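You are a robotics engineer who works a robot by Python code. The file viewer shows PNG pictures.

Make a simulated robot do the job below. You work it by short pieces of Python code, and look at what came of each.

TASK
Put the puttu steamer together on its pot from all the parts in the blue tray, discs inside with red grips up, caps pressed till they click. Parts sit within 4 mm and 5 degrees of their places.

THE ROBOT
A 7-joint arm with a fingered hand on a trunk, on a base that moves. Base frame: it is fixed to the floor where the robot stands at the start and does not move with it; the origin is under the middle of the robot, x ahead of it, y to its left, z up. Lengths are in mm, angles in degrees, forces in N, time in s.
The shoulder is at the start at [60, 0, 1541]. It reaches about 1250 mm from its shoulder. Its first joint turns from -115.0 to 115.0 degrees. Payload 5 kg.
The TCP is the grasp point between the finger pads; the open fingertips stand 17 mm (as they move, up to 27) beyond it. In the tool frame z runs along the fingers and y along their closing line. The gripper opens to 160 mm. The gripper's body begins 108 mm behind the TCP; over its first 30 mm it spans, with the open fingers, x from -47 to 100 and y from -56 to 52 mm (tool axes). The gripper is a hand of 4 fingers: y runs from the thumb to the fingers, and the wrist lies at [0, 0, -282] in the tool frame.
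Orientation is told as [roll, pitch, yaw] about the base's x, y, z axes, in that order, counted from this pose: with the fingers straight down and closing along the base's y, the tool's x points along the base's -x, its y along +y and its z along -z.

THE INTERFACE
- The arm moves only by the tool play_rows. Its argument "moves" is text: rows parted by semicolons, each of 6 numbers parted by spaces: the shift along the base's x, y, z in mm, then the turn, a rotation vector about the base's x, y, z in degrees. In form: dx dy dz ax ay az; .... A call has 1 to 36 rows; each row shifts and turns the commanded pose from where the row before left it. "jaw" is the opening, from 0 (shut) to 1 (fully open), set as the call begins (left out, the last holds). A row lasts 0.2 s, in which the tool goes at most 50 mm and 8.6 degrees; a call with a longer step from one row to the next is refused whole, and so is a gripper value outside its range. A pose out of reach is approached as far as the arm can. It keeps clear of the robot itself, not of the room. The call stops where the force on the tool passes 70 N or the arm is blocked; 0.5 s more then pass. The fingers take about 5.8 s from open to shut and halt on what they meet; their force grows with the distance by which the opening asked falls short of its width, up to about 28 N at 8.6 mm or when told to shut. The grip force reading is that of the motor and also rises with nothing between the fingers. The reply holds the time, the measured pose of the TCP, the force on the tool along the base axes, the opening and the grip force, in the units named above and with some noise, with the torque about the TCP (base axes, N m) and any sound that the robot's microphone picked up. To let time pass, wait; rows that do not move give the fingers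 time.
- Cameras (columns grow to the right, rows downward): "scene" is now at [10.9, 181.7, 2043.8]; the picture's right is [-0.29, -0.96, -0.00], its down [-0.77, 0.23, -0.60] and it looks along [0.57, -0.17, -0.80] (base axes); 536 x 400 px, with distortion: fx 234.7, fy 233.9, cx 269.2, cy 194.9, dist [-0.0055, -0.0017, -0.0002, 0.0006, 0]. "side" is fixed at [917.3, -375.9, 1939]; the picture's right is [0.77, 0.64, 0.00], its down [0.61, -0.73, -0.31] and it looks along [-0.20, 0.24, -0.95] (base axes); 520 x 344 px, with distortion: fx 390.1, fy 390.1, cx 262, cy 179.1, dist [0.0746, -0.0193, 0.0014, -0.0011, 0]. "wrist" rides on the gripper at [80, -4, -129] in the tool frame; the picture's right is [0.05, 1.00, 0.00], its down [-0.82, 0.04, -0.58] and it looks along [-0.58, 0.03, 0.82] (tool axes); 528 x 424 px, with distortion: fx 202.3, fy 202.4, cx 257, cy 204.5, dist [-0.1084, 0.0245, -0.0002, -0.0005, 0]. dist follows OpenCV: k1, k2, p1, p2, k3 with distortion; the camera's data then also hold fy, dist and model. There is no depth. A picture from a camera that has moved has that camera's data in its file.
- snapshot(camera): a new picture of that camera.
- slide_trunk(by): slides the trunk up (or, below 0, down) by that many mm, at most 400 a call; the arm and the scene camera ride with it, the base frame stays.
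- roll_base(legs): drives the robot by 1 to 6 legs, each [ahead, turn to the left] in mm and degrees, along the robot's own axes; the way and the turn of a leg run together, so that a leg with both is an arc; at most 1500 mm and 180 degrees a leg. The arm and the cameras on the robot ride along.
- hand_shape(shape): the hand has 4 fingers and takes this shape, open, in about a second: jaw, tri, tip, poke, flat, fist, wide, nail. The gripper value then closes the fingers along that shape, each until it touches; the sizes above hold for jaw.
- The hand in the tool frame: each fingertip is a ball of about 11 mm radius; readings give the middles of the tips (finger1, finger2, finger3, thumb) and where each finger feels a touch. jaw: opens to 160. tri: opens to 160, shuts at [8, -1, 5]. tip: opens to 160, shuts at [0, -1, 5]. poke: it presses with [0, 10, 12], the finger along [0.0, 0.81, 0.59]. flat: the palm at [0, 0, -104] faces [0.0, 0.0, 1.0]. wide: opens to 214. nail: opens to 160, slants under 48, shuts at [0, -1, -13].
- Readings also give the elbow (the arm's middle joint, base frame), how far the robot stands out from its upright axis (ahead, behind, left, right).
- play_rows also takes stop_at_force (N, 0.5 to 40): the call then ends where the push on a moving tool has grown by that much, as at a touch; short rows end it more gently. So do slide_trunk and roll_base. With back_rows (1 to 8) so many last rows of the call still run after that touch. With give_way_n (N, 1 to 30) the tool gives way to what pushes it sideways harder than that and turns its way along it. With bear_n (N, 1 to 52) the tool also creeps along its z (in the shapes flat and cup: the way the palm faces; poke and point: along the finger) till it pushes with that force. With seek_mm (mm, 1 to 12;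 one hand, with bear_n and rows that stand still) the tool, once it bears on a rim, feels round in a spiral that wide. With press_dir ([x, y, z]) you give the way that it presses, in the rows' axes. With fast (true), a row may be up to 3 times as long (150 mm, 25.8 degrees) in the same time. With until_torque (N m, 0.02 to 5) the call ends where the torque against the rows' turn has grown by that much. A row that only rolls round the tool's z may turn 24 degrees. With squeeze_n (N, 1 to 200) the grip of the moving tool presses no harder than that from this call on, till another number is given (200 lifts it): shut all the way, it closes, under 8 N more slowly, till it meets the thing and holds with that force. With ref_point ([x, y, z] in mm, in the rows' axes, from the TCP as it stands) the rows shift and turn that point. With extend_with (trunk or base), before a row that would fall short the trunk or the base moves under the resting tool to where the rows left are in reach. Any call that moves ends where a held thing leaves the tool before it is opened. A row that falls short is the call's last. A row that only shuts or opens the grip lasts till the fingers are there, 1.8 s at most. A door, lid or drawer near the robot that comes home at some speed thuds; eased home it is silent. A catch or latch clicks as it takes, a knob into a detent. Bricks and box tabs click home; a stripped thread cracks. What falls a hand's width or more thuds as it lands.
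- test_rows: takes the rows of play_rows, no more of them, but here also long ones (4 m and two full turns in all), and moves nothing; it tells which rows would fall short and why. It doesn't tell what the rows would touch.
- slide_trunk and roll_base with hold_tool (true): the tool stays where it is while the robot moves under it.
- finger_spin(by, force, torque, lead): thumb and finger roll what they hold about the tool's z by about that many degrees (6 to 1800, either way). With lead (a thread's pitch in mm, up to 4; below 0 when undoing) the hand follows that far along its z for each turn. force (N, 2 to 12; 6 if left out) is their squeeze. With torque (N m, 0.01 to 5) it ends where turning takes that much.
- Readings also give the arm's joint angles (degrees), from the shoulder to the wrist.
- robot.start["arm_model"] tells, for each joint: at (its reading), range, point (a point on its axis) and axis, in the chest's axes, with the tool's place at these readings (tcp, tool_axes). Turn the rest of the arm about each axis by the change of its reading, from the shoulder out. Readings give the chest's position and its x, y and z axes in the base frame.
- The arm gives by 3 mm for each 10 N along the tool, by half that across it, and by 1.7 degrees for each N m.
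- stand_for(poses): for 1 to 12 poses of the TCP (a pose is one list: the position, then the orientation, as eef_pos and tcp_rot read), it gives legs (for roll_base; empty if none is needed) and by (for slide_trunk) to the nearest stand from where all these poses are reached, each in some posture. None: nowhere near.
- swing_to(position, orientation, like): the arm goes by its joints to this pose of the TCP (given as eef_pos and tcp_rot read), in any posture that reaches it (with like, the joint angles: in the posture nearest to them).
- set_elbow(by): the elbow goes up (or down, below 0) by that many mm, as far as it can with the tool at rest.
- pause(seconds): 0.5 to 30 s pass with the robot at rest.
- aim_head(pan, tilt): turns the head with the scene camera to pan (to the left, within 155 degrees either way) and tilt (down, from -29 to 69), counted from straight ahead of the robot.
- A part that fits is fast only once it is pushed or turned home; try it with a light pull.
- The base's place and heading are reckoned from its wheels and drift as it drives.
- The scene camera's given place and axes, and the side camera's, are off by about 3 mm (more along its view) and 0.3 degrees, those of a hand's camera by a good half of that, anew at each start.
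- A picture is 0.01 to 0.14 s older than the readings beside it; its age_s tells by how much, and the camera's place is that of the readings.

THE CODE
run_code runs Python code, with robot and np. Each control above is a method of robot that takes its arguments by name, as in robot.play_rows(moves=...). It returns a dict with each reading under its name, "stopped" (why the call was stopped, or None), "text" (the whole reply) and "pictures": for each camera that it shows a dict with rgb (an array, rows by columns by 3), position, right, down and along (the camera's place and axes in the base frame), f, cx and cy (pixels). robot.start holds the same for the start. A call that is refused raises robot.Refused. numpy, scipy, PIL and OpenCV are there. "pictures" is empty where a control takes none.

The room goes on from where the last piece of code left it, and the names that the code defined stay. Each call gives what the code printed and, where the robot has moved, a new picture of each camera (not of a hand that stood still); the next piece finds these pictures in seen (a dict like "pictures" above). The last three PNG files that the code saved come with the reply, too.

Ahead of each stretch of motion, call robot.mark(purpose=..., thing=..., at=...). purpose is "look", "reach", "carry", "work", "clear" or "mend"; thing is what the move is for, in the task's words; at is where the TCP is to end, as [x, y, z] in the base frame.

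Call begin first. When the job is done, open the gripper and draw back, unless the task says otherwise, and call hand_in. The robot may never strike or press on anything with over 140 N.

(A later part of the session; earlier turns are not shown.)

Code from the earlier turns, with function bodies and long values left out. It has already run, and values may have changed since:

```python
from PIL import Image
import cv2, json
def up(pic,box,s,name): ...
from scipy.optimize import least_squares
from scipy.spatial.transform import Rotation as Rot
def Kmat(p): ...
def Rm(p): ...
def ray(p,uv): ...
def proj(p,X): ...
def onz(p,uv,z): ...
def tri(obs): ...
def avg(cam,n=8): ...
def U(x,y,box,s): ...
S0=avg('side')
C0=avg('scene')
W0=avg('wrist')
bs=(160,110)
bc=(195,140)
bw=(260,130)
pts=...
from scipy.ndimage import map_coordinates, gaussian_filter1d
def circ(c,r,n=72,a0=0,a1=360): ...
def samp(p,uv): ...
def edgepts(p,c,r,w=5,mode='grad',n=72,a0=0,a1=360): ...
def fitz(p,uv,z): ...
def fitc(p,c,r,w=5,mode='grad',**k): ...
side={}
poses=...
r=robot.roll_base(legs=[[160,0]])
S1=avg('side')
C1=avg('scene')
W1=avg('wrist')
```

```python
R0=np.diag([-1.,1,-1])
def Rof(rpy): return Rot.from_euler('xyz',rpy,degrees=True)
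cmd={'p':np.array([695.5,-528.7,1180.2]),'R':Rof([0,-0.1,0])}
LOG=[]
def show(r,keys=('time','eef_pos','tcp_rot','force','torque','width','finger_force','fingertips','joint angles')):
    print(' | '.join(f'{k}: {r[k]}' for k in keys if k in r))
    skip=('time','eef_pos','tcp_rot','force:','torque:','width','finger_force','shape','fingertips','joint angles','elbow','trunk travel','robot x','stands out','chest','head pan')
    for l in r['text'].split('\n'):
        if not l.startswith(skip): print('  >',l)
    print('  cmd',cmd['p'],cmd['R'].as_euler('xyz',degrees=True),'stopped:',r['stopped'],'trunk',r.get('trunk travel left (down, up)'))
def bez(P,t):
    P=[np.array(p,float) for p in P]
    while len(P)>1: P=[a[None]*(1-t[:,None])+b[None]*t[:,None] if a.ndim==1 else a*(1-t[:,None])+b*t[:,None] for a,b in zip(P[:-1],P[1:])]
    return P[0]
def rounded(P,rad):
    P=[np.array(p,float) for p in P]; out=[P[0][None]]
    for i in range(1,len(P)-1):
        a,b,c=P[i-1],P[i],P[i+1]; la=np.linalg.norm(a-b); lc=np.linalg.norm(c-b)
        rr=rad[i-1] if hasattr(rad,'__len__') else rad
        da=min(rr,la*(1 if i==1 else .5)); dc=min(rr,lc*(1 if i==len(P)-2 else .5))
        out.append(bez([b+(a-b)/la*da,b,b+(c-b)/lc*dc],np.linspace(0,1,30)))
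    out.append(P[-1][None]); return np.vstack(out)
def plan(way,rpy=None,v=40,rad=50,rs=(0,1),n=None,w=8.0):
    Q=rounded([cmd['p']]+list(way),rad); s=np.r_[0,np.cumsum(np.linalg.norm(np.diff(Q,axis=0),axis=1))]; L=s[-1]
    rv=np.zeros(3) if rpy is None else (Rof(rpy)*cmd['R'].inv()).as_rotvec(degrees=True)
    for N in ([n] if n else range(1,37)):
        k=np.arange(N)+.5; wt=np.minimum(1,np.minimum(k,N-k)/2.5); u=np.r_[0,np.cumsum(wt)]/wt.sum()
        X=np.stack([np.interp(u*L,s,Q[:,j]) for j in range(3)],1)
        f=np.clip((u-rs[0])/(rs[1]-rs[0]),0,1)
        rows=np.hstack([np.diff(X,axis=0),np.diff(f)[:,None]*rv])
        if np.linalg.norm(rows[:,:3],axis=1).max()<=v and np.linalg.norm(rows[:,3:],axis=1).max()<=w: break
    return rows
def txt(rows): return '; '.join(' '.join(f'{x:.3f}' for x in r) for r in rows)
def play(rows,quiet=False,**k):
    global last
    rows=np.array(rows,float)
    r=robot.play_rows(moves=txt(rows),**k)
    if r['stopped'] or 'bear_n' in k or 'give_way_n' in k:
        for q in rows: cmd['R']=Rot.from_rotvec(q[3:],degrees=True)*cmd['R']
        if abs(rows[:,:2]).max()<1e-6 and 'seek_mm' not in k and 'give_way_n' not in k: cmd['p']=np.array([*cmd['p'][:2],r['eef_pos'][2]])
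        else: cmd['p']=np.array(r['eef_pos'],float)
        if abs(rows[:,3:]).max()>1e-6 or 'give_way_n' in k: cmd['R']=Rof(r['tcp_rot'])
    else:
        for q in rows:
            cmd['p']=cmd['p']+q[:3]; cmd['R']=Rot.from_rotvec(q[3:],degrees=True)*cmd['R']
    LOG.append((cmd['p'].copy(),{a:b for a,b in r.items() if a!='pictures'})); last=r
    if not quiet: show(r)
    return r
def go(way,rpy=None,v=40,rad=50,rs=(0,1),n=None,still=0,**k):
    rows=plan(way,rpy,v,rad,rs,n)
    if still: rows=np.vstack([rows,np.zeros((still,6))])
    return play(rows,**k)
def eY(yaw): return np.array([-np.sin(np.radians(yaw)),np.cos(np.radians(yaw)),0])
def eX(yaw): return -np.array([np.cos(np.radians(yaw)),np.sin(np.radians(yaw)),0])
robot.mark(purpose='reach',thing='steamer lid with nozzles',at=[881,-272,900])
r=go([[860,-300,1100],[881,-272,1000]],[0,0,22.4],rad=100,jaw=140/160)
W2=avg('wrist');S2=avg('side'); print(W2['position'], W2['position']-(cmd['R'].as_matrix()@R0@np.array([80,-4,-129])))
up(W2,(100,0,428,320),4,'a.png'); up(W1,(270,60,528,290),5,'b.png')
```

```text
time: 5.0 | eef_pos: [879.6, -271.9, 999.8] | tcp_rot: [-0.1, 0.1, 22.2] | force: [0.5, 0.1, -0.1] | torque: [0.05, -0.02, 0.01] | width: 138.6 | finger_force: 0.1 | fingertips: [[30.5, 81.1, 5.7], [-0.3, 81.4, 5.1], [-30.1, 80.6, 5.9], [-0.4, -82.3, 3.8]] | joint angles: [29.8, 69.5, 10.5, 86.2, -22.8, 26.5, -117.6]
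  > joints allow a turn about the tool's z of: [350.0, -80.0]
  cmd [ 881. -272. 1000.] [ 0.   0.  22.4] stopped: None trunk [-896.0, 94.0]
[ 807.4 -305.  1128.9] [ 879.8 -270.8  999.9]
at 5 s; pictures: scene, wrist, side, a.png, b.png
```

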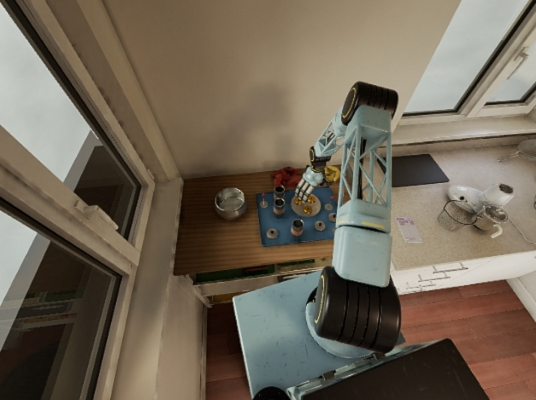

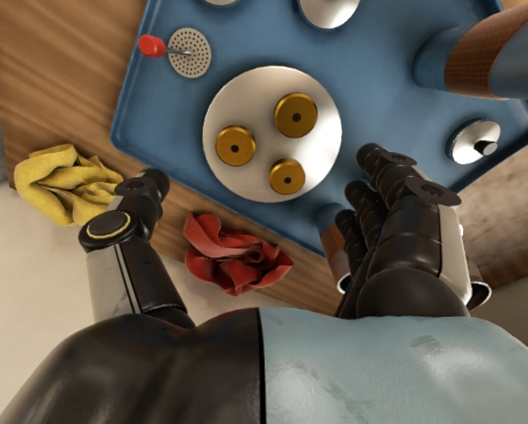

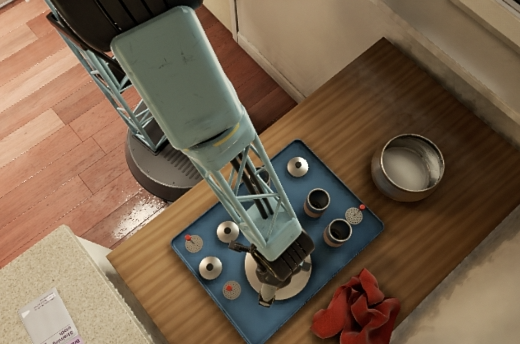

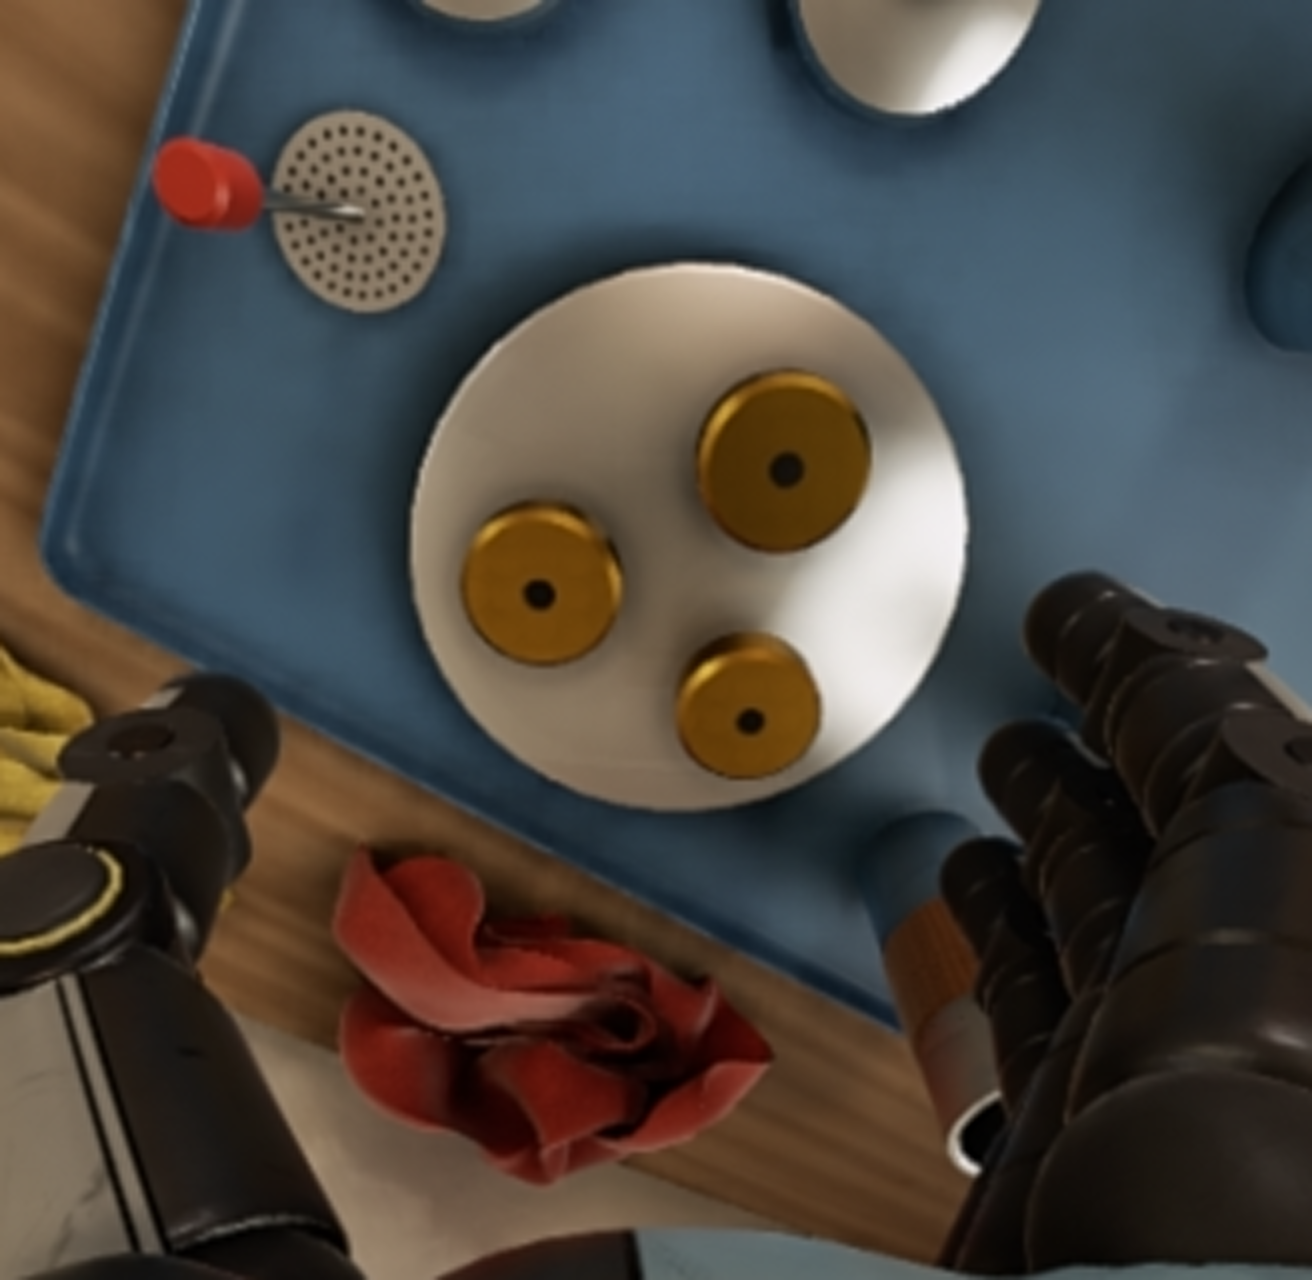

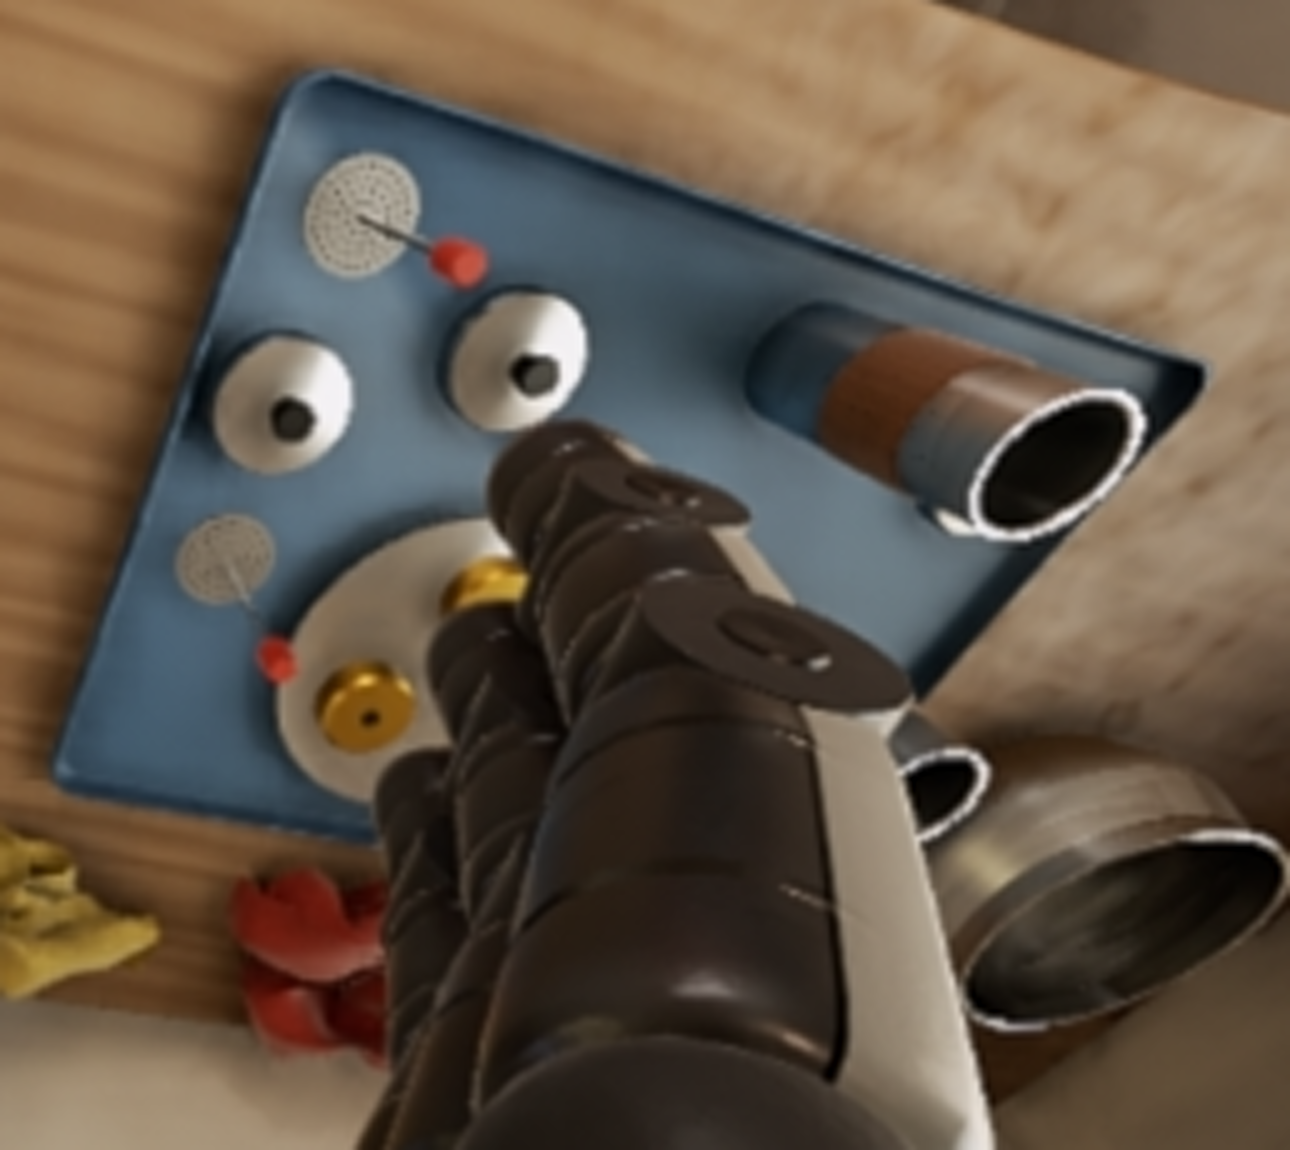

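```python
def overlay(p,curves,box,s,name,dots=()):
    x0,y0,x1,y1=box
    c=cv2.resize(p['rgb'][y0:y1,x0:x1],None,fx=s,fy=s,interpolation=cv2.INTER_CUBIC)
    cols=[(0,255,0),(255,0,255),(0,255,255),(255,255,0),(255,0,0)]
    for i,X in enumerate(curves):
        for u in proj(p,X):
            if np.all(np.abs(u)<5000): cv2.circle(c,(int(round((u[0]-x0+.5)*s-.5)),int(round((u[1]-y0+.5)*s-.5))),1,cols[i%5],-1)
    for d in dots:
        for u in d: cv2.circle(c,(int(round((u[0]-x0+.5)*s-.5)),int(round((u[1]-y0+.5)*s-.5))),1,(0,255,0),-1)
    Image.fromarray(c).save(name)
VIEWS={'S0':(S0,'side'),'W0':(W0,'wrist'),'W1':(W1,'wrist'),'W2':(W2,'wrist')}
OBS=[]  # view, xy name, z name, r name, uv
PAR={}
def addc(vn,xy,zn,rn,uv0,z,r,w,mode,c=None,**k):
    p=VIEWS[vn][0]; c=onz(p,uv0,z) if c is None else np.array(c,float); f=fitc(p,c,r,w,mode,**k)
    OBS.append((vn,xy,zn,rn,f[3])); PAR.setdefault(xy+'.x',f[0][0]);PAR.setdefault(xy+'.y',f[0][1]);PAR.setdefault(zn,z);PAR.setdefault(rn,f[1])
    print(vn,xy,zn,f[0],float(f[1]),float(f[2]),len(f[3])); return f
for k,zn,z,r,m,w in [('lid','zlid',875,89,'grad',4),('pot','zpot',952,81,'peak',7),('noz1','znoz',895,5,'rise',3),('noz2','znoz',895,5,'rise',3),('noz3','znoz',895,5,'rise',3),
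  ('tubeA','ztube',994,26,'peak',4),('tubeB','ztube',994,26,'peak',4),('tubeC','ztube',994,26,'peak',4),('discA','zdisc',867,24,'rbfall',4),('discB','zdisc',867,24,'rbfall',4),('discC','zdisc',867,24,'rbfall',4)]:
    addc('S0',k,zn,'rS'+zn,U(*pts[k][0],bs,4),z,r,w,m)
b2=(100,0);b1=(270,60)
addc('W2','lid','zlid','rlid',U(690,560,b2,4),875,89,5,'grad',c=[877,-261,875])
for k,u in [('noz1',(787,469)),('noz2',(750,721)),('noz3',(539,594))]: addc('W2',k,'znoz','rhole',U(*u,b2,4),895,4.5,2.5,'rise')
addc('W2','discC','zdisc','rdisc',U(360,213,b2,4),867,24,3,'rbfall')
addc('W1','discC','zdisc','rdisc',U(226,560,b1,5),867,24,3,'rbfall')
addc('W1','discB','zdisc','rdisc',U(361,216,b1,5),867,24,3,'rbfall')
addc('W1','noz3','znoz','rhole1',U(371,718,b1,5),895,4.5,2.5,'rise')
addc('W1','tubeA','ztube','rtube',U(1060,465,b1,5),994,26.7,5,'peak')
addc('W0','discC','zdisc','rdisc',U(216,460,bw,5),867,24,3,'rbfall')
addc('W0','discB','zdisc','rdisc',U(326,212,bw,5),867,24,3,'rbfall')
uv=np.array([U(*u,b1,5) for u in [(966,1000),(990,1024),(1020,1027),(1000,930),(1050,888),(1100,860),(1160,840),(1210,834),(1260,843),(1284,868),(1270,905)]])
OBS.append(('W1','pot','zpot','rSzpot',uv))
def adj(p,d):
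    q=dict(p); R=Rm(p); q['position']=p['position']+R.T@d[:3]
    R2=Rot.from_rotvec(d[3:],degrees=True).as_matrix()@R; q['right'],q['down'],q['along']=R2; return q
EXTRA=[]
def bundle(verbose=True):
    global CAM,VD
    names=list(PAR); vs=list(VIEWS); cams=['wrist','side']
    x0=np.r_[[PAR[n] for n in names],np.zeros(12+6*len(vs))]
    def unpack(x):
        P=dict(zip(names,x)); o=len(names); C={c:x[o+6*i:o+6*i+6] for i,c in enumerate(cams)}; o+=12
        V={v:x[o+6*i:o+6*i+6] for i,v in enumerate(vs)}; return P,C,V
    und=[]
    for vn,xy,zn,rn,uv in OBS:
        p=VIEWS[vn][0]; und.append(np.array([Rm(p)@ray(p,u)[1] for u in uv]))
    def res(x,per=False):
        P,C,V=unpack(x); out=[]; A={v:adj(VIEWS[v][0],C[VIEWS[v][1]]+V[v]) for v in vs}
        for (vn,xy,zn,rn,uv),d in zip(OBS,und):
            p=A[vn]; D=d@np.array([p['right'],p['down'],p['along']]); t=(P[zn]-p['position'][2])/D[:,2]; X=p['position']+D*t[:,None]
            dv=X[:,:2]-[P[xy+'.x'],P[xy+'.y']]; nr=np.linalg.norm(dv,axis=1); n=dv/nr[:,None]
            amp=np.sqrt(1+((n*D[:,:2]).sum(1)/D[:,2])**2)
            e=(nr-P[rn])/amp/t*p['f']
            e=np.sign(e)*np.sqrt(.25*np.log1p(e*e/.25))
            out.append(e/(0.12*np.sqrt(len(e)/2)))
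        if per: return out
        out+= [C['wrist']/[1.5,1.5,2,.17,.17,.17],C['side']/[3.5,3.5,6,.3,.3,.3]]
        for v in vs: out.append(V[v]/(np.array([.3,.3,.3,.04,.04,.04])*(4 if v=='W0' else .05 if v[0]=='S' else 1)))
        for f in EXTRA: out.append(np.atleast_1d(f(P,C)))
        return np.concatenate(out)
    s=least_squares(res,x0); P,CAM,VD=unpack(s.x); PAR.update(P)
    sd=np.sqrt(np.diag(np.linalg.pinv(s.jac.T@s.jac)))
    if verbose:
        print('; '.join(f'{n} {P[n]:.1f}±{sd[i]:.1f}' for i,n in enumerate(names)))
        print({k:np.round(v,2).tolist() for k,v in CAM.items()},'cost',round(s.cost,1))
        print([(o[0],o[1],round(float(np.linalg.norm(e)),1)) for o,e in zip(OBS,res(s.x,True))])
bundle()
overlay(W2,[],(100,0,428,320),4,'a.png',[o[4] for o in OBS if o[0]=='W2'])
up(W2,(400,0,528,180),7,'b.png')
```

```text
S0 lid zlid [ 875.8 -261.3  875. ] 89.15 0.26 72
S0 pot zpot [983.1 172.  952. ] 81.03 0.26 70
S0 noz1 znoz [ 830.2 -255.7  895. ] 4.56 0.1 72
S0 noz2 znoz [ 904.  -225.4  895. ] 4.95 0.1 72
S0 noz3 znoz [ 893.3 -304.2  895. ] 4.7 0.1 72
S0 tubeA ztube [ 704.8 -134.7  994. ] 26.88 0.35 72
S0 tubeB ztube [857.4 -84.5 994. ] 26.71 0.14 72
S0 tubeC ztube [ 944.4 -113.   994. ] 26.57 0.26 72
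S0 discA zdisc [953.7 -21.2 867. ] 24.16 0.15 62
S0 discB zdisc [ 664.6 -364.7  867. ] 24.07 0.12 65
S0 discC zdisc [ 823.5 -389.7  867. ] 23.73 0.13 68
W2 lid zlid [ 876.8 -251.9  875. ] 88.8 0.16 72
W2 noz1 znoz [ 831.2 -246.2  895. ] 4.78 0.08 72
W2 noz2 znoz [ 904.3 -216.2  895. ] 4.66 0.08 72
W2 noz3 znoz [ 893.7 -294.4  895. ] 4.72 0.08 72
W2 discC zdisc [ 824.1 -378.8  867. ] 23.82 0.1 72
W1 discC zdisc [ 822.5 -382.8  867. ] 23.92 0.1 72
W1 discB zdisc [ 664.9 -357.4  867. ] 23.91 0.2 72
W1 noz3 znoz [ 892.4 -298.2  895. ] 4.59 0.17 72
W1 tubeA ztube [ 705.  -129.5  994. ] 26.7 0.17 71
W0 discC zdisc [ 822.8 -384.6  867. ] 23.79 0.1 72
W0 discB zdisc [ 665. -359.  867.] 23.81 0.2 72
lid.x 876.4±1.7; lid.y -251.4±1.5; zlid 872.3±2.7; rSzlid 89.5±0.4; pot.x 984.7±2.0; pot.y 183.1±2.6; zpot 952.4±2.8; rSzpot 81.4±0.4; noz1.x 830.4±1.6; noz1.y -245.6±1.4; znoz 891.6±2.2; rSznoz 4.8±0.1; noz2.x 904.5±1.7; noz2.y -215.1±1.5; noz3.x 893.8±1.7; noz3.y -294.5±1.5; tubeA.x 704.4±1.4; tubeA.y -124.3±1.4; ztube 991.5±2.3; rSztube 26.9±0.2; tubeB.x 857.9±1.6; tubeB.y -74.0±1.5; tubeC.x 945.3±1.7; tubeC.y -102.8±1.5; discA.x 955.0±1.9; discA.y -9.2±1.8; zdisc 863.1±2.1; rSzdisc 24.1±0.2; discB.x 664.1±1.5; discB.y -354.8±1.4; discC.x 823.4±1.6; discC.y -380.1±1.5; rlid 89.7±0.6; rhole 4.8±0.1; rdisc 24.1±0.1; rhole1 4.7±0.3; rtube 27.0±0.3
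{'wrist': [-0.29, -0.81, -0.6, 0.0, -0.17, 0.01], 'side': [1.82, -3.13, -0.11, -0.22, -0.26, -0.0]} cost 29.2
[('S0', 'lid', 1.5), ('S0', 'pot', 2.6), ('S0', 'noz1', 1.0), ('S0', 'noz2', 1.3), ('S0', 'noz3', 0.8), ('S0', 'tubeA', 2.3), ('S0', 'tubeB', 1.3), ('S0', 'tubeC', 1.5), ('S0', 'discA', 2.0), ('S0', 'discB', 1.6), ('S0', 'discC', 1.6), ('W2', 'lid', 1.5), ('W2', 'noz1', 1.0), ('W2', 'noz2', 1.3), ('W2', 'noz3', 0.8), ('W2', 'discC', 1.7), ('W1', 'discC', 0.7), ('W1', 'discB', 1.0), ('W1', 'noz3', 1.0), ('W1', 'tubeA', 1.5), ('W0', 'discC', 0.9), ('W0', 'discB', 1.4), ('W1', 'pot', 2.5)]
at 5 s; pictures: a.png, b.png
```

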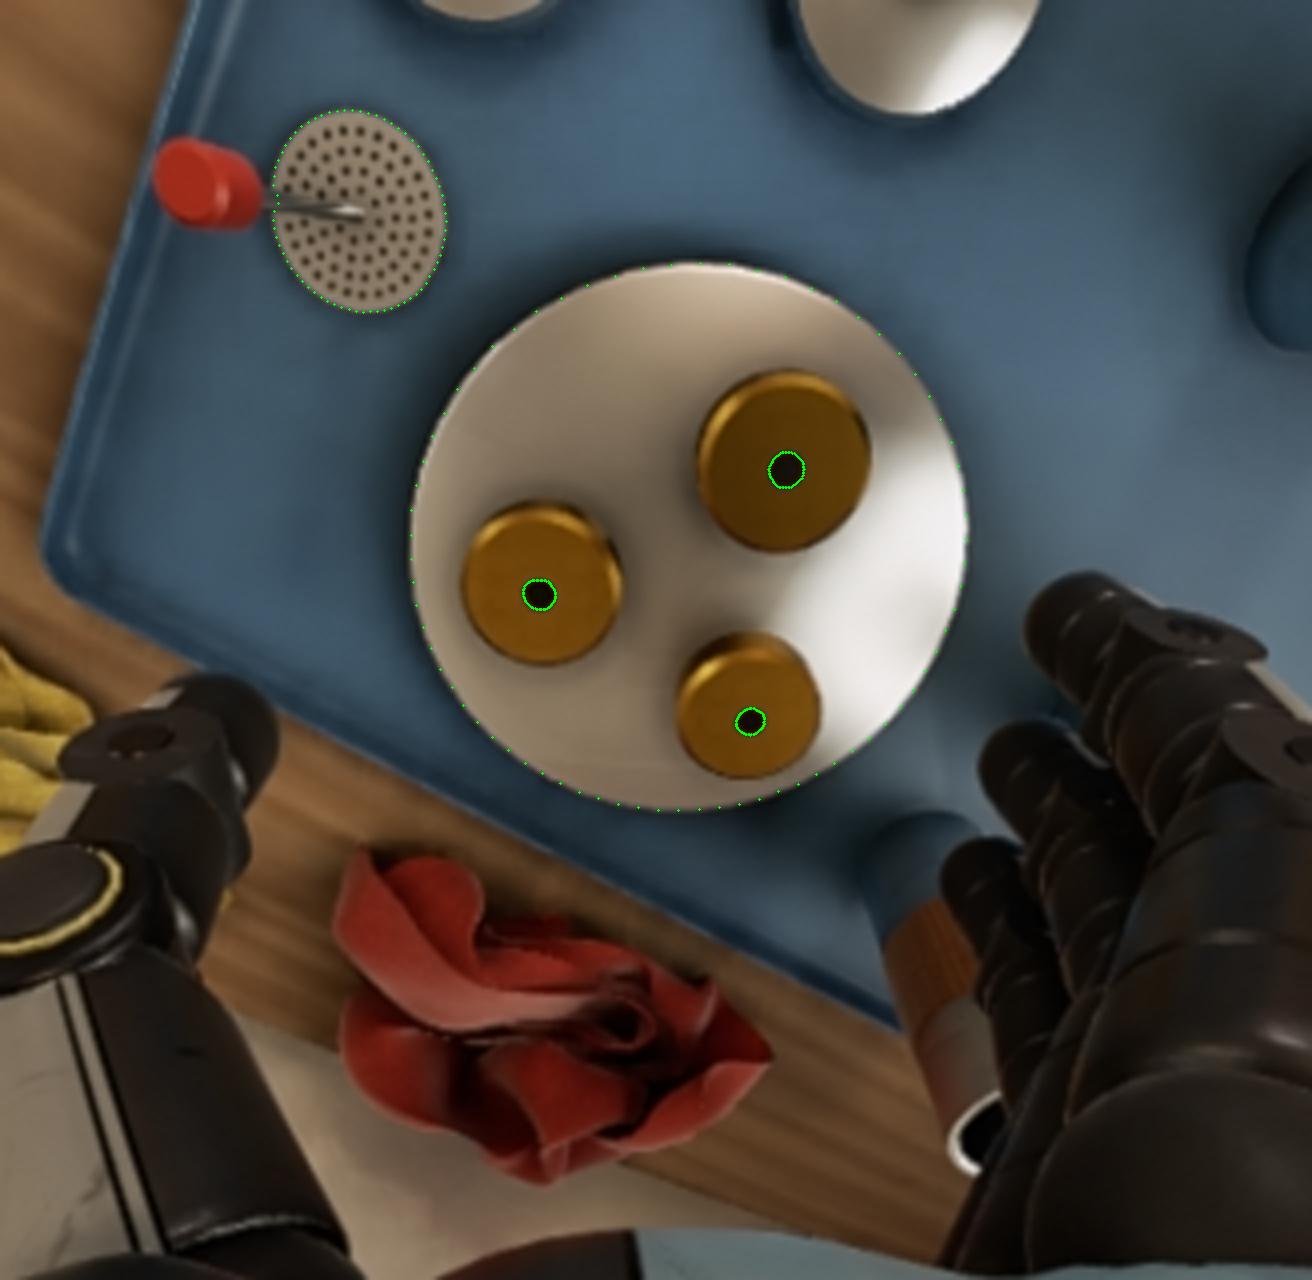

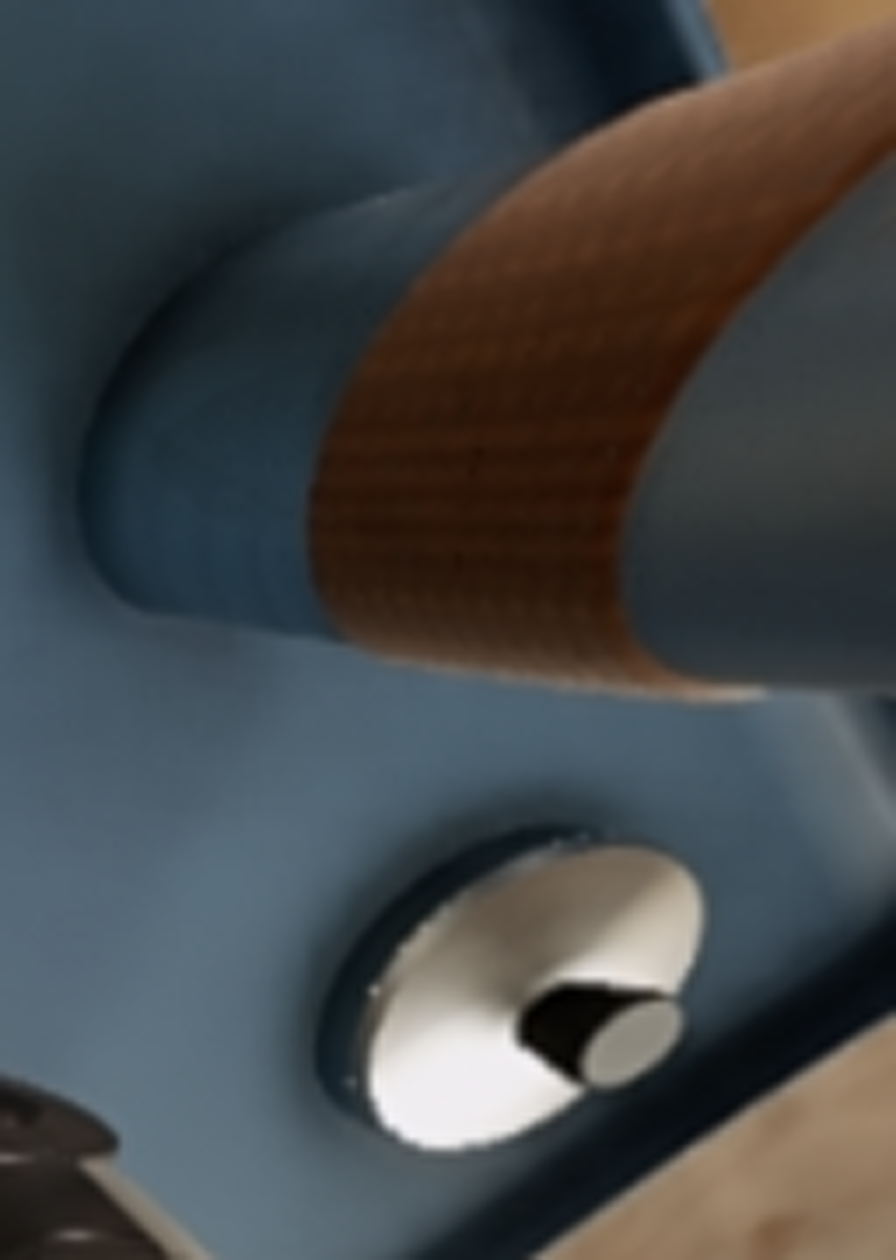

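```python
def A(vn): return adj(VIEWS[vn][0],CAM[VIEWS[vn][1]]+VD[vn])
def Aw(p): return adj(p,CAM['wrist'])
def As(p): return adj(p,CAM['side'])
def xy(n): return np.array([PAR[n+'.x'],PAR[n+'.y']])
def zfor(p,uv,c,r,near=True):
    o,d=ray(p,uv); a=d[:2]@d[:2]; b=2*d[:2]@(o[:2]-c); cc=(o[:2]-c)@(o[:2]-c)-r*r; D=b*b-4*a*cc
    t=(-b+(-1 if near else 1)*np.sqrt(max(D,0)))/(2*a); return round(float(o[2]+t*d[2]),1)
a1=A('W1');a2=A('W2');s0=A('S0')
n3=xy('noz3');n2=xy('noz2')
overlay(a1,[circ([*n3,891.6],21,36),circ([*n3,888.6],24,36),circ([*n3,873],24,36)],(325,183,365,218),20,'a.png')
overlay(a2,[circ([*n2,891.6],21,36),circ([*n2,888.6],24,36),circ([*n2,873],24,36)],(260,150,315,200),16,'b.png')
bb=(400,0)
kA=tri([(s0,proj(S0,side['kcapA'][0])[0]),(a2,U(632,1042,bb,7))]); print('knobA',kA)
cA=kA[0][:2]
print('knobB',tri([(s0,proj(S0,side['kcapB'][0])[0]),(a1,U(539,374,b1,5))]),'knobC',tri([(s0,proj(S0,side['kcapC'][0])[0]),(a1,U(293,422,b1,5))]))
gC=tri([(s0,proj(S0,side['gripC'][0])[0]),(a2,U(186,181,b2,4))]);print('gripC',gC, 'r',np.linalg.norm(onz(a2,U(180,139,b2,4),gC[0][2])-onz(a2,U(194,223,b2,4),gC[0][2]))/2)
print('grip bottom',zfor(a2,U(263,195,b2,4),gC[0][:2],7), 'top', zfor(a2,U(218,187,b2,4),gC[0][:2],7))
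tA=xy('tubeA');print('tubeA bottom',zfor(a2,U(85,450,bb,7),tA,28.5),'band',zfor(a2,U(340,400,bb,7),tA,30),zfor(a2,U(720,320,bb,7),tA,28.5))
overlay(a2,[circ([*cA,kA[0][2]],9,24),circ([*cA,871],31,48),circ([*cA,861],31,48),circ([*cA,877],7,24)],(440,112,510,172),16,'c.png')
```

```text
knobA (array([745.3,  -1.3, 898.6]), [0.7, 0.7])
knobB (array([ 715. , -271.7,  891.3]), [0.4, 0.4]) knobC (array([ 743.8, -373.7,  892.1]), [0.3, 0.3])
gripC (array([ 823.7, -380. ,  965.3]), [0.3, 0.3]) r 5.9915012153320415
grip bottom 949.6 top 969.0
tubeA bottom 863.8 band 914.9 955.6
at 5 s; pictures: a.png, b.png, c.png
```

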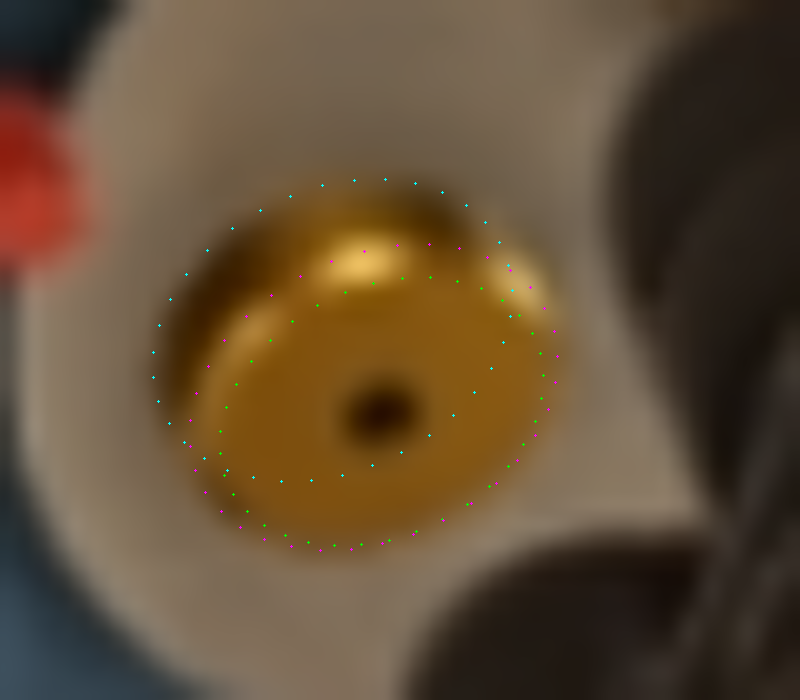

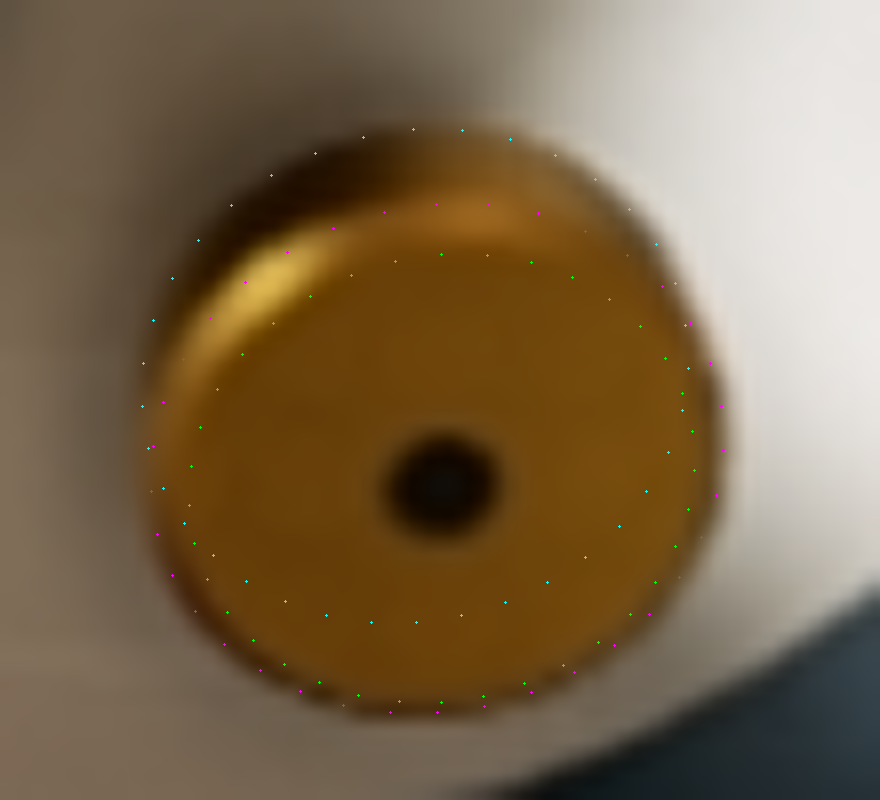

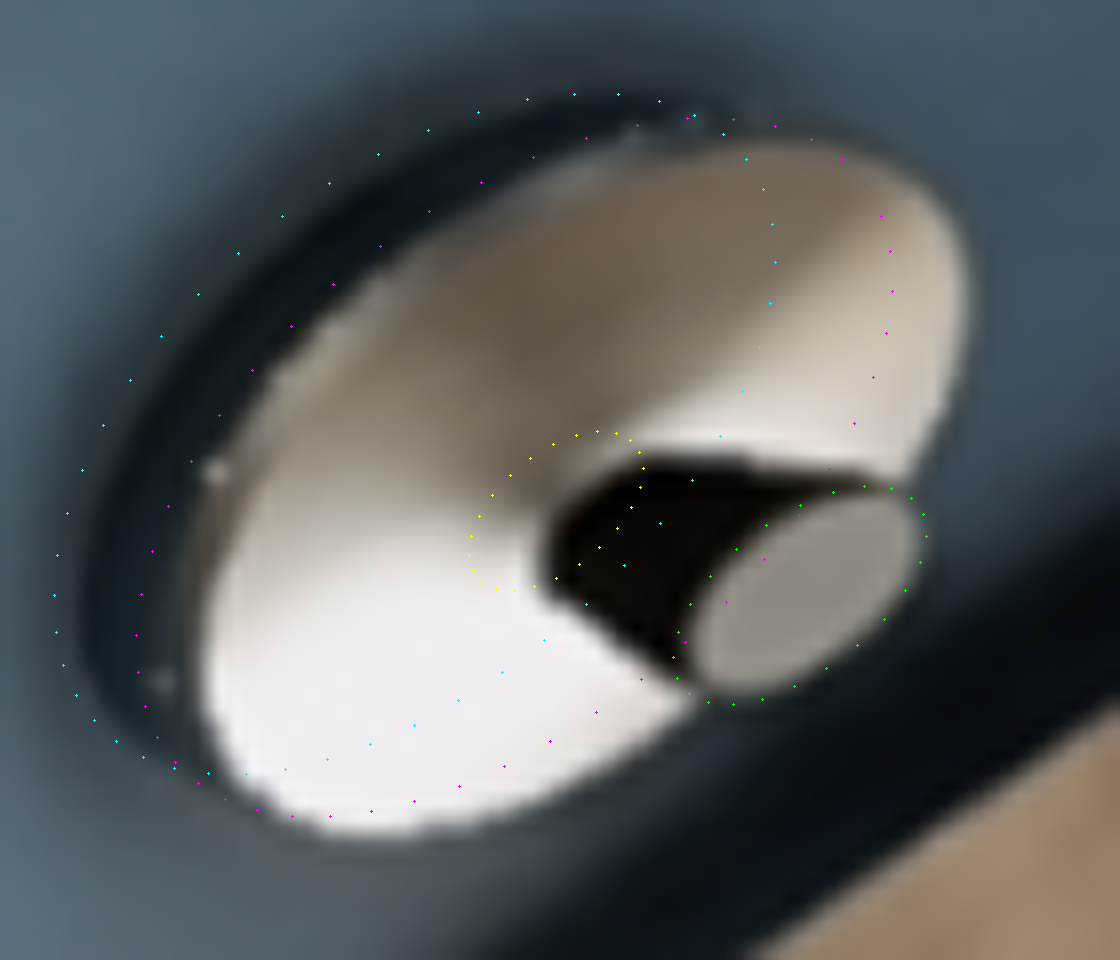

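```python
cmd['p']=np.array([880.2,-271.7,1000.])
robot.mark(purpose='reach',thing='steamer lid with nozzles',at=[880.7,-262.2,890])
r=go([[880.7,-262.2,912]],[0,0,22.4],v=30,jaw=130/160)
W3=avg('wrist'); VIEWS['W3']=(W3,'wrist')
def camtcp(p):
    return p['position']-(Rof(last['tcp_rot']).as_matrix()@R0@np.array([80,-4,-129]))
print(camtcp(W3))
addc('W3','lid','zlid','rlid',None,873,89.5,3,'grad',c=[*xy('lid'),873],a0=140,a1=270)
addc('W3','lid','zlid','rlid',None,873,89.5,3,'grad',c=[*xy('lid'),873],a0=-40,a1=50)
for k in ['noz1','noz2','noz3']: addc('W3',k,'znoz','rhole',None,892,4.8,2.5,'rise',c=[*xy(k),892])
bundle()
overlay(A('W3'),[],(100,40,428,320),4,'a.png',[o[4] for o in OBS if o[0]=='W3'])
```

```text
time: 6.6 | eef_pos: [881.8, -262.3, 911.7] | tcp_rot: [-0.1, 0.2, 22.2] | force: [0.1, 0.3, -0.6] | torque: [0.03, -0.01, 0.0] | width: 127.6 | finger_force: 0.1 | fingertips: [[30.4, 75.5, 5.2], [0.1, 75.8, 6.1], [-30.1, 75.3, 6.1], [0.3, -77.1, 3.9]] | joint angles: [28.2, 78.4, 9.5, 79.7, -23.8, 24.0, -116.4]
  > joints allow a turn about the tool's z of: [350.0, -80.0]
  cmd [ 880.7 -262.2  912. ] [ 0.   0.  22.4] stopped: None trunk [-896.0, 94.0]
[ 881.2 -262.4  911.7]
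W3 lid zlid [ 877.2 -252.   873. ] 89.57 0.09 72
W3 lid zlid [ 876.2 -252.   873. ] 90.34 0.09 72
W3 noz1 znoz [ 831.3 -245.9  892. ] 4.93 0.08 72
W3 noz2 znoz [ 905.2 -215.6  892. ] 4.84 0.08 72
W3 noz3 znoz [ 894.5 -294.8  892. ] 4.92 0.08 72
lid.x 876.1±1.5; lid.y -251.9±1.4; zlid 872.9±2.1; rSzlid 89.4±0.3; pot.x 984.4±1.8; pot.y 182.3±2.3; zpot 952.2±2.4; rSzpot 81.4±0.4; noz1.x 830.3±1.4; noz1.y -246.0±1.4; znoz 891.9±2.0; rSznoz 4.8±0.1; noz2.x 904.2±1.5; noz2.y -215.5±1.4; noz3.x 893.6±1.6; noz3.y -294.8±1.4; tubeA.x 704.3±1.3; tubeA.y -124.8±1.3; ztube 991.6±2.1; rSztube 26.8±0.2; tubeB.x 857.7±1.4; tubeB.y -74.5±1.4; tubeC.x 945.1±1.6; tubeC.y -103.3±1.5; discA.x 954.7±1.7; discA.y -9.9±1.7; zdisc 863.5±2.0; rSzdisc 24.0±0.2; discB.x 664.0±1.4; discB.y -355.1±1.4; discC.x 823.2±1.6; discC.y -380.4±1.4; rlid 89.6±0.4; rhole 4.9±0.0; rdisc 24.1±0.1; rhole1 4.7±0.3; rtube 27.0±0.3
{'wrist': [-0.11, -0.86, -0.74, 0.0, -0.13, 0.03], 'side': [1.85, -3.07, 0.54, -0.21, -0.24, -0.01]} cost 35.1
[('S0', 'lid', 1.6), ('S0', 'pot', 2.6), ('S0', 'noz1', 1.0), ('S0', 'noz2', 1.3), ('S0', 'noz3', 0.9), ('S0', 'tubeA', 2.3), ('S0', 'tubeB', 1.3), ('S0', 'tubeC', 1.5), ('S0', 'discA', 2.0), ('S0', 'discB', 1.6), ('S0', 'discC', 1.6), ('W2', 'lid', 1.5), ('W2', 'noz1', 0.9), ('W2', 'noz2', 1.7), ('W2', 'noz3', 1.1), ('W2', 'discC', 1.7), ('W1', 'discC', 0.7), ('W1', 'discB', 1.0), ('W1', 'noz3', 1.0), ('W1', 'tubeA', 1.5), ('W0', 'discC', 0.8), ('W0', 'discB', 1.4), ('W1', 'pot', 2.5), ('W3', 'lid', 1.5), ('W3', 'lid', 1.3), ('W3', 'noz1', 1.5), ('W3', 'noz2', 0.9), ('W3', 'noz3', 1.3)]
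at 7 s; pictures: scene, wrist, side, a.png
```

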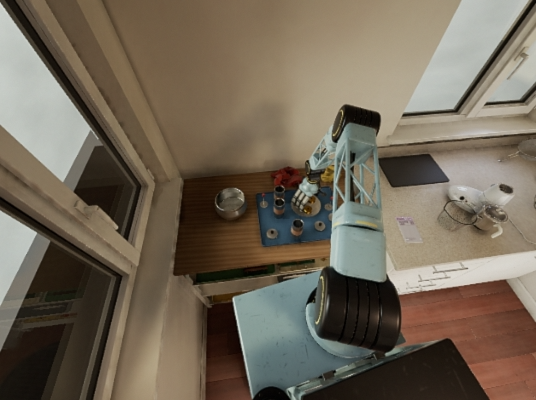

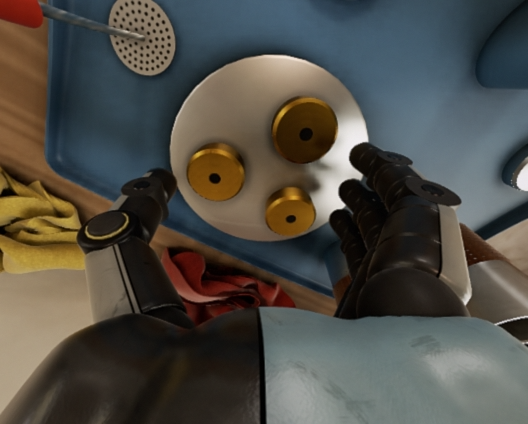

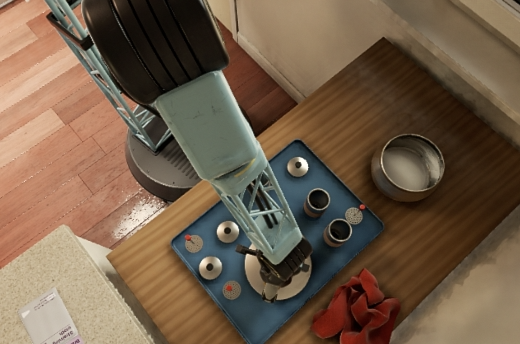

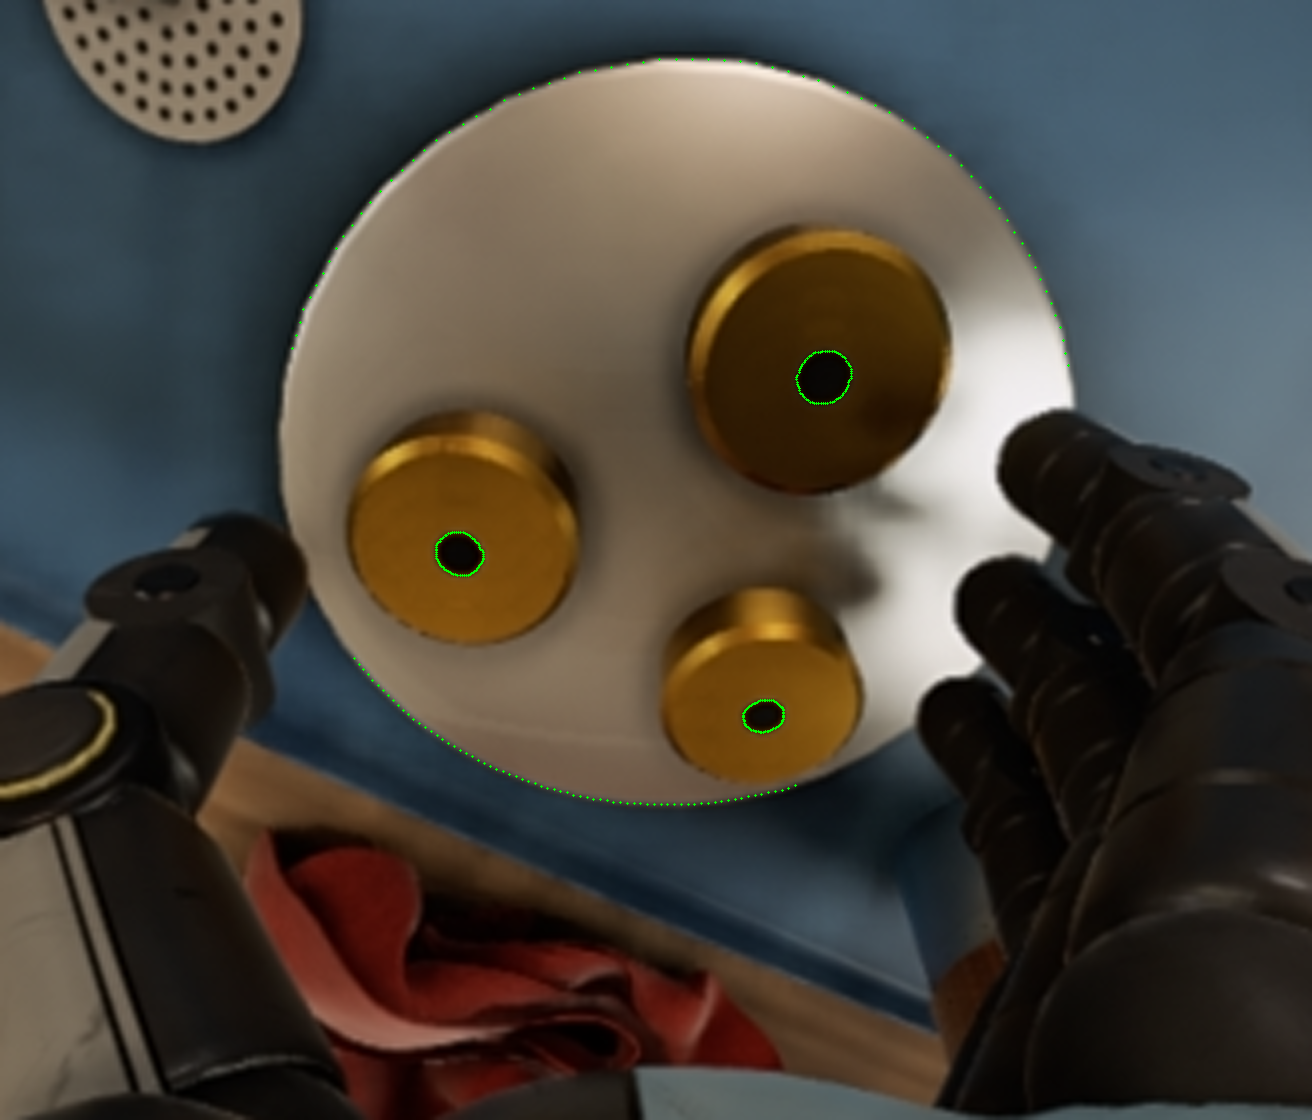

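```python
def down(steps,**k): return play([[0,0,-s,0,0,0] for s in steps],**k)
def hold(n,**k): return play(np.zeros((n,6)),**k)
r=down([5,5,4,3,2,1.5,1,1,1,1,1,1,1],stop_at_force=2.5)
```

```text
time: 8.2 | eef_pos: [881.1, -263.5, 896.1] | tcp_rot: [-0.1, 0.1, 22.2] | force: [0.8, 0.7, 0.4] | torque: [0.11, 0.0, -0.02] | width: 128.0 | finger_force: 0.0 | fingertips: [[29.7, 76.2, 5.7], [0.1, 75.6, 6.4], [-29.8, 76.1, 5.4], [0.1, -78.4, 3.8]] | joint angles: [28.3, 80.3, 9.6, 78.0, -24.1, 23.8, -116.5]
  > touch: [-, -, [-32.3, 81.3, 17.3], -]
  > joints allow a turn about the tool's z of: [350.0, -80.0]
  > stopped in row 6: the force on the tool changed by as much as was asked; the commanded pose now lies on the row's line, as far along as the tool got
  cmd [ 880.7 -262.2  896.1] [ 0.   0.  22.4] stopped: stopped in row 6: the force on the tool changed by as much as was asked; the commanded pose now lies on the row's line, as far along as the tool got trunk [-896.0, 94.0]
at 8 s; pictures: scene, wrist, side
```

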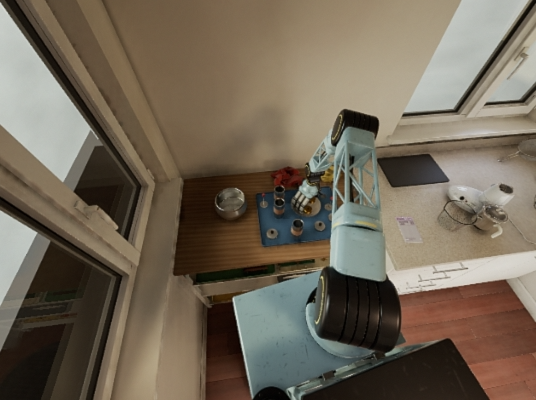

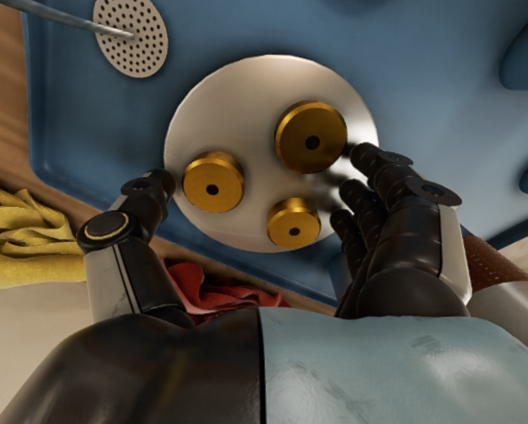

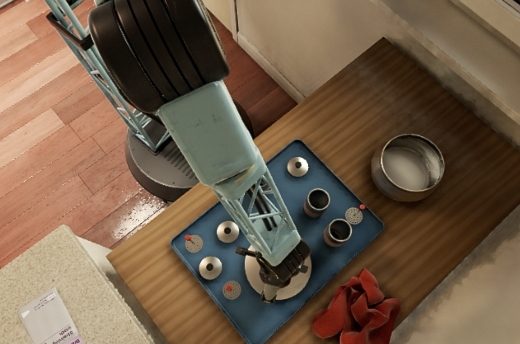

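```python
W4=avg('wrist'); VIEWS['W4']=(W4,'wrist'); print(camtcp(W4))
addc('W4','lid','zlid','rlid',None,873,89.5,3,'grad',c=[*xy('lid'),873],a0=140,a1=270)
addc('W4','lid','zlid','rlid',None,873,89.5,3,'grad',c=[*xy('lid'),873],a0=-40,a1=50)
for k in ['noz1','noz2','noz3']: addc('W4',k,'znoz','rhole',None,892,4.8,2.5,'rise',c=[*xy(k),892])
addc('W4','discC','zdisc','rdisc',None,863.5,24,2,'rbfall',c=[*xy('discC'),863.5],a0=-60,a1=140)
def toolpts(p,T,r=None):
    r=r or last
    return camtcp(p)+np.atleast_2d(T)@(Rof(r['tcp_rot']).as_matrix()@R0).T
def ball(p,c,r=11,n=40):
    d=c-p['position'];d/=np.linalg.norm(d);a=np.cross(d,[1,0,0.3]);a/=np.linalg.norm(a);b=np.cross(d,a);t=np.linspace(0,2*np.pi,n,endpoint=False)
    return c+r*(np.cos(t)[:,None]*a+np.sin(t)[:,None]*b)
F=toolpts(W4,np.array(last['fingertips']))
overlay(W4,[ball(W4,f) for f in F]+[circ([*xy(k),873],24.3,40) for k in ['noz1','noz2','noz3']],(250,90,420,270),7,'a.png')
overlay(W4,[ball(W4,f) for f in F]+[circ([*xy(k),873],24.3,40) for k in ['noz1','noz2','noz3']],(90,120,260,270),7,'b.png')
up(S1,(90,225,190,305),10,'c.png')
```

```text
[ 882.3 -264.2  895.2]
W4 lid zlid [ 879.  -252.3  873. ] 89.88 0.09 72
W4 lid zlid [ 877.7 -252.5  873. ] 90.61 0.11 72
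W4 noz1 znoz [ 832.8 -246.2  892. ] 4.95 0.0 72
W4 noz2 znoz [ 906.8 -215.9  892. ] 4.92 0.08 72
W4 noz3 znoz [ 896.3 -295.2  892. ] 4.86 0.07 72
W4 discC zdisc [ 825.6 -381.1  863.5] 24.19 0.06 72
at 8 s; pictures: a.png, b.png, c.png
```

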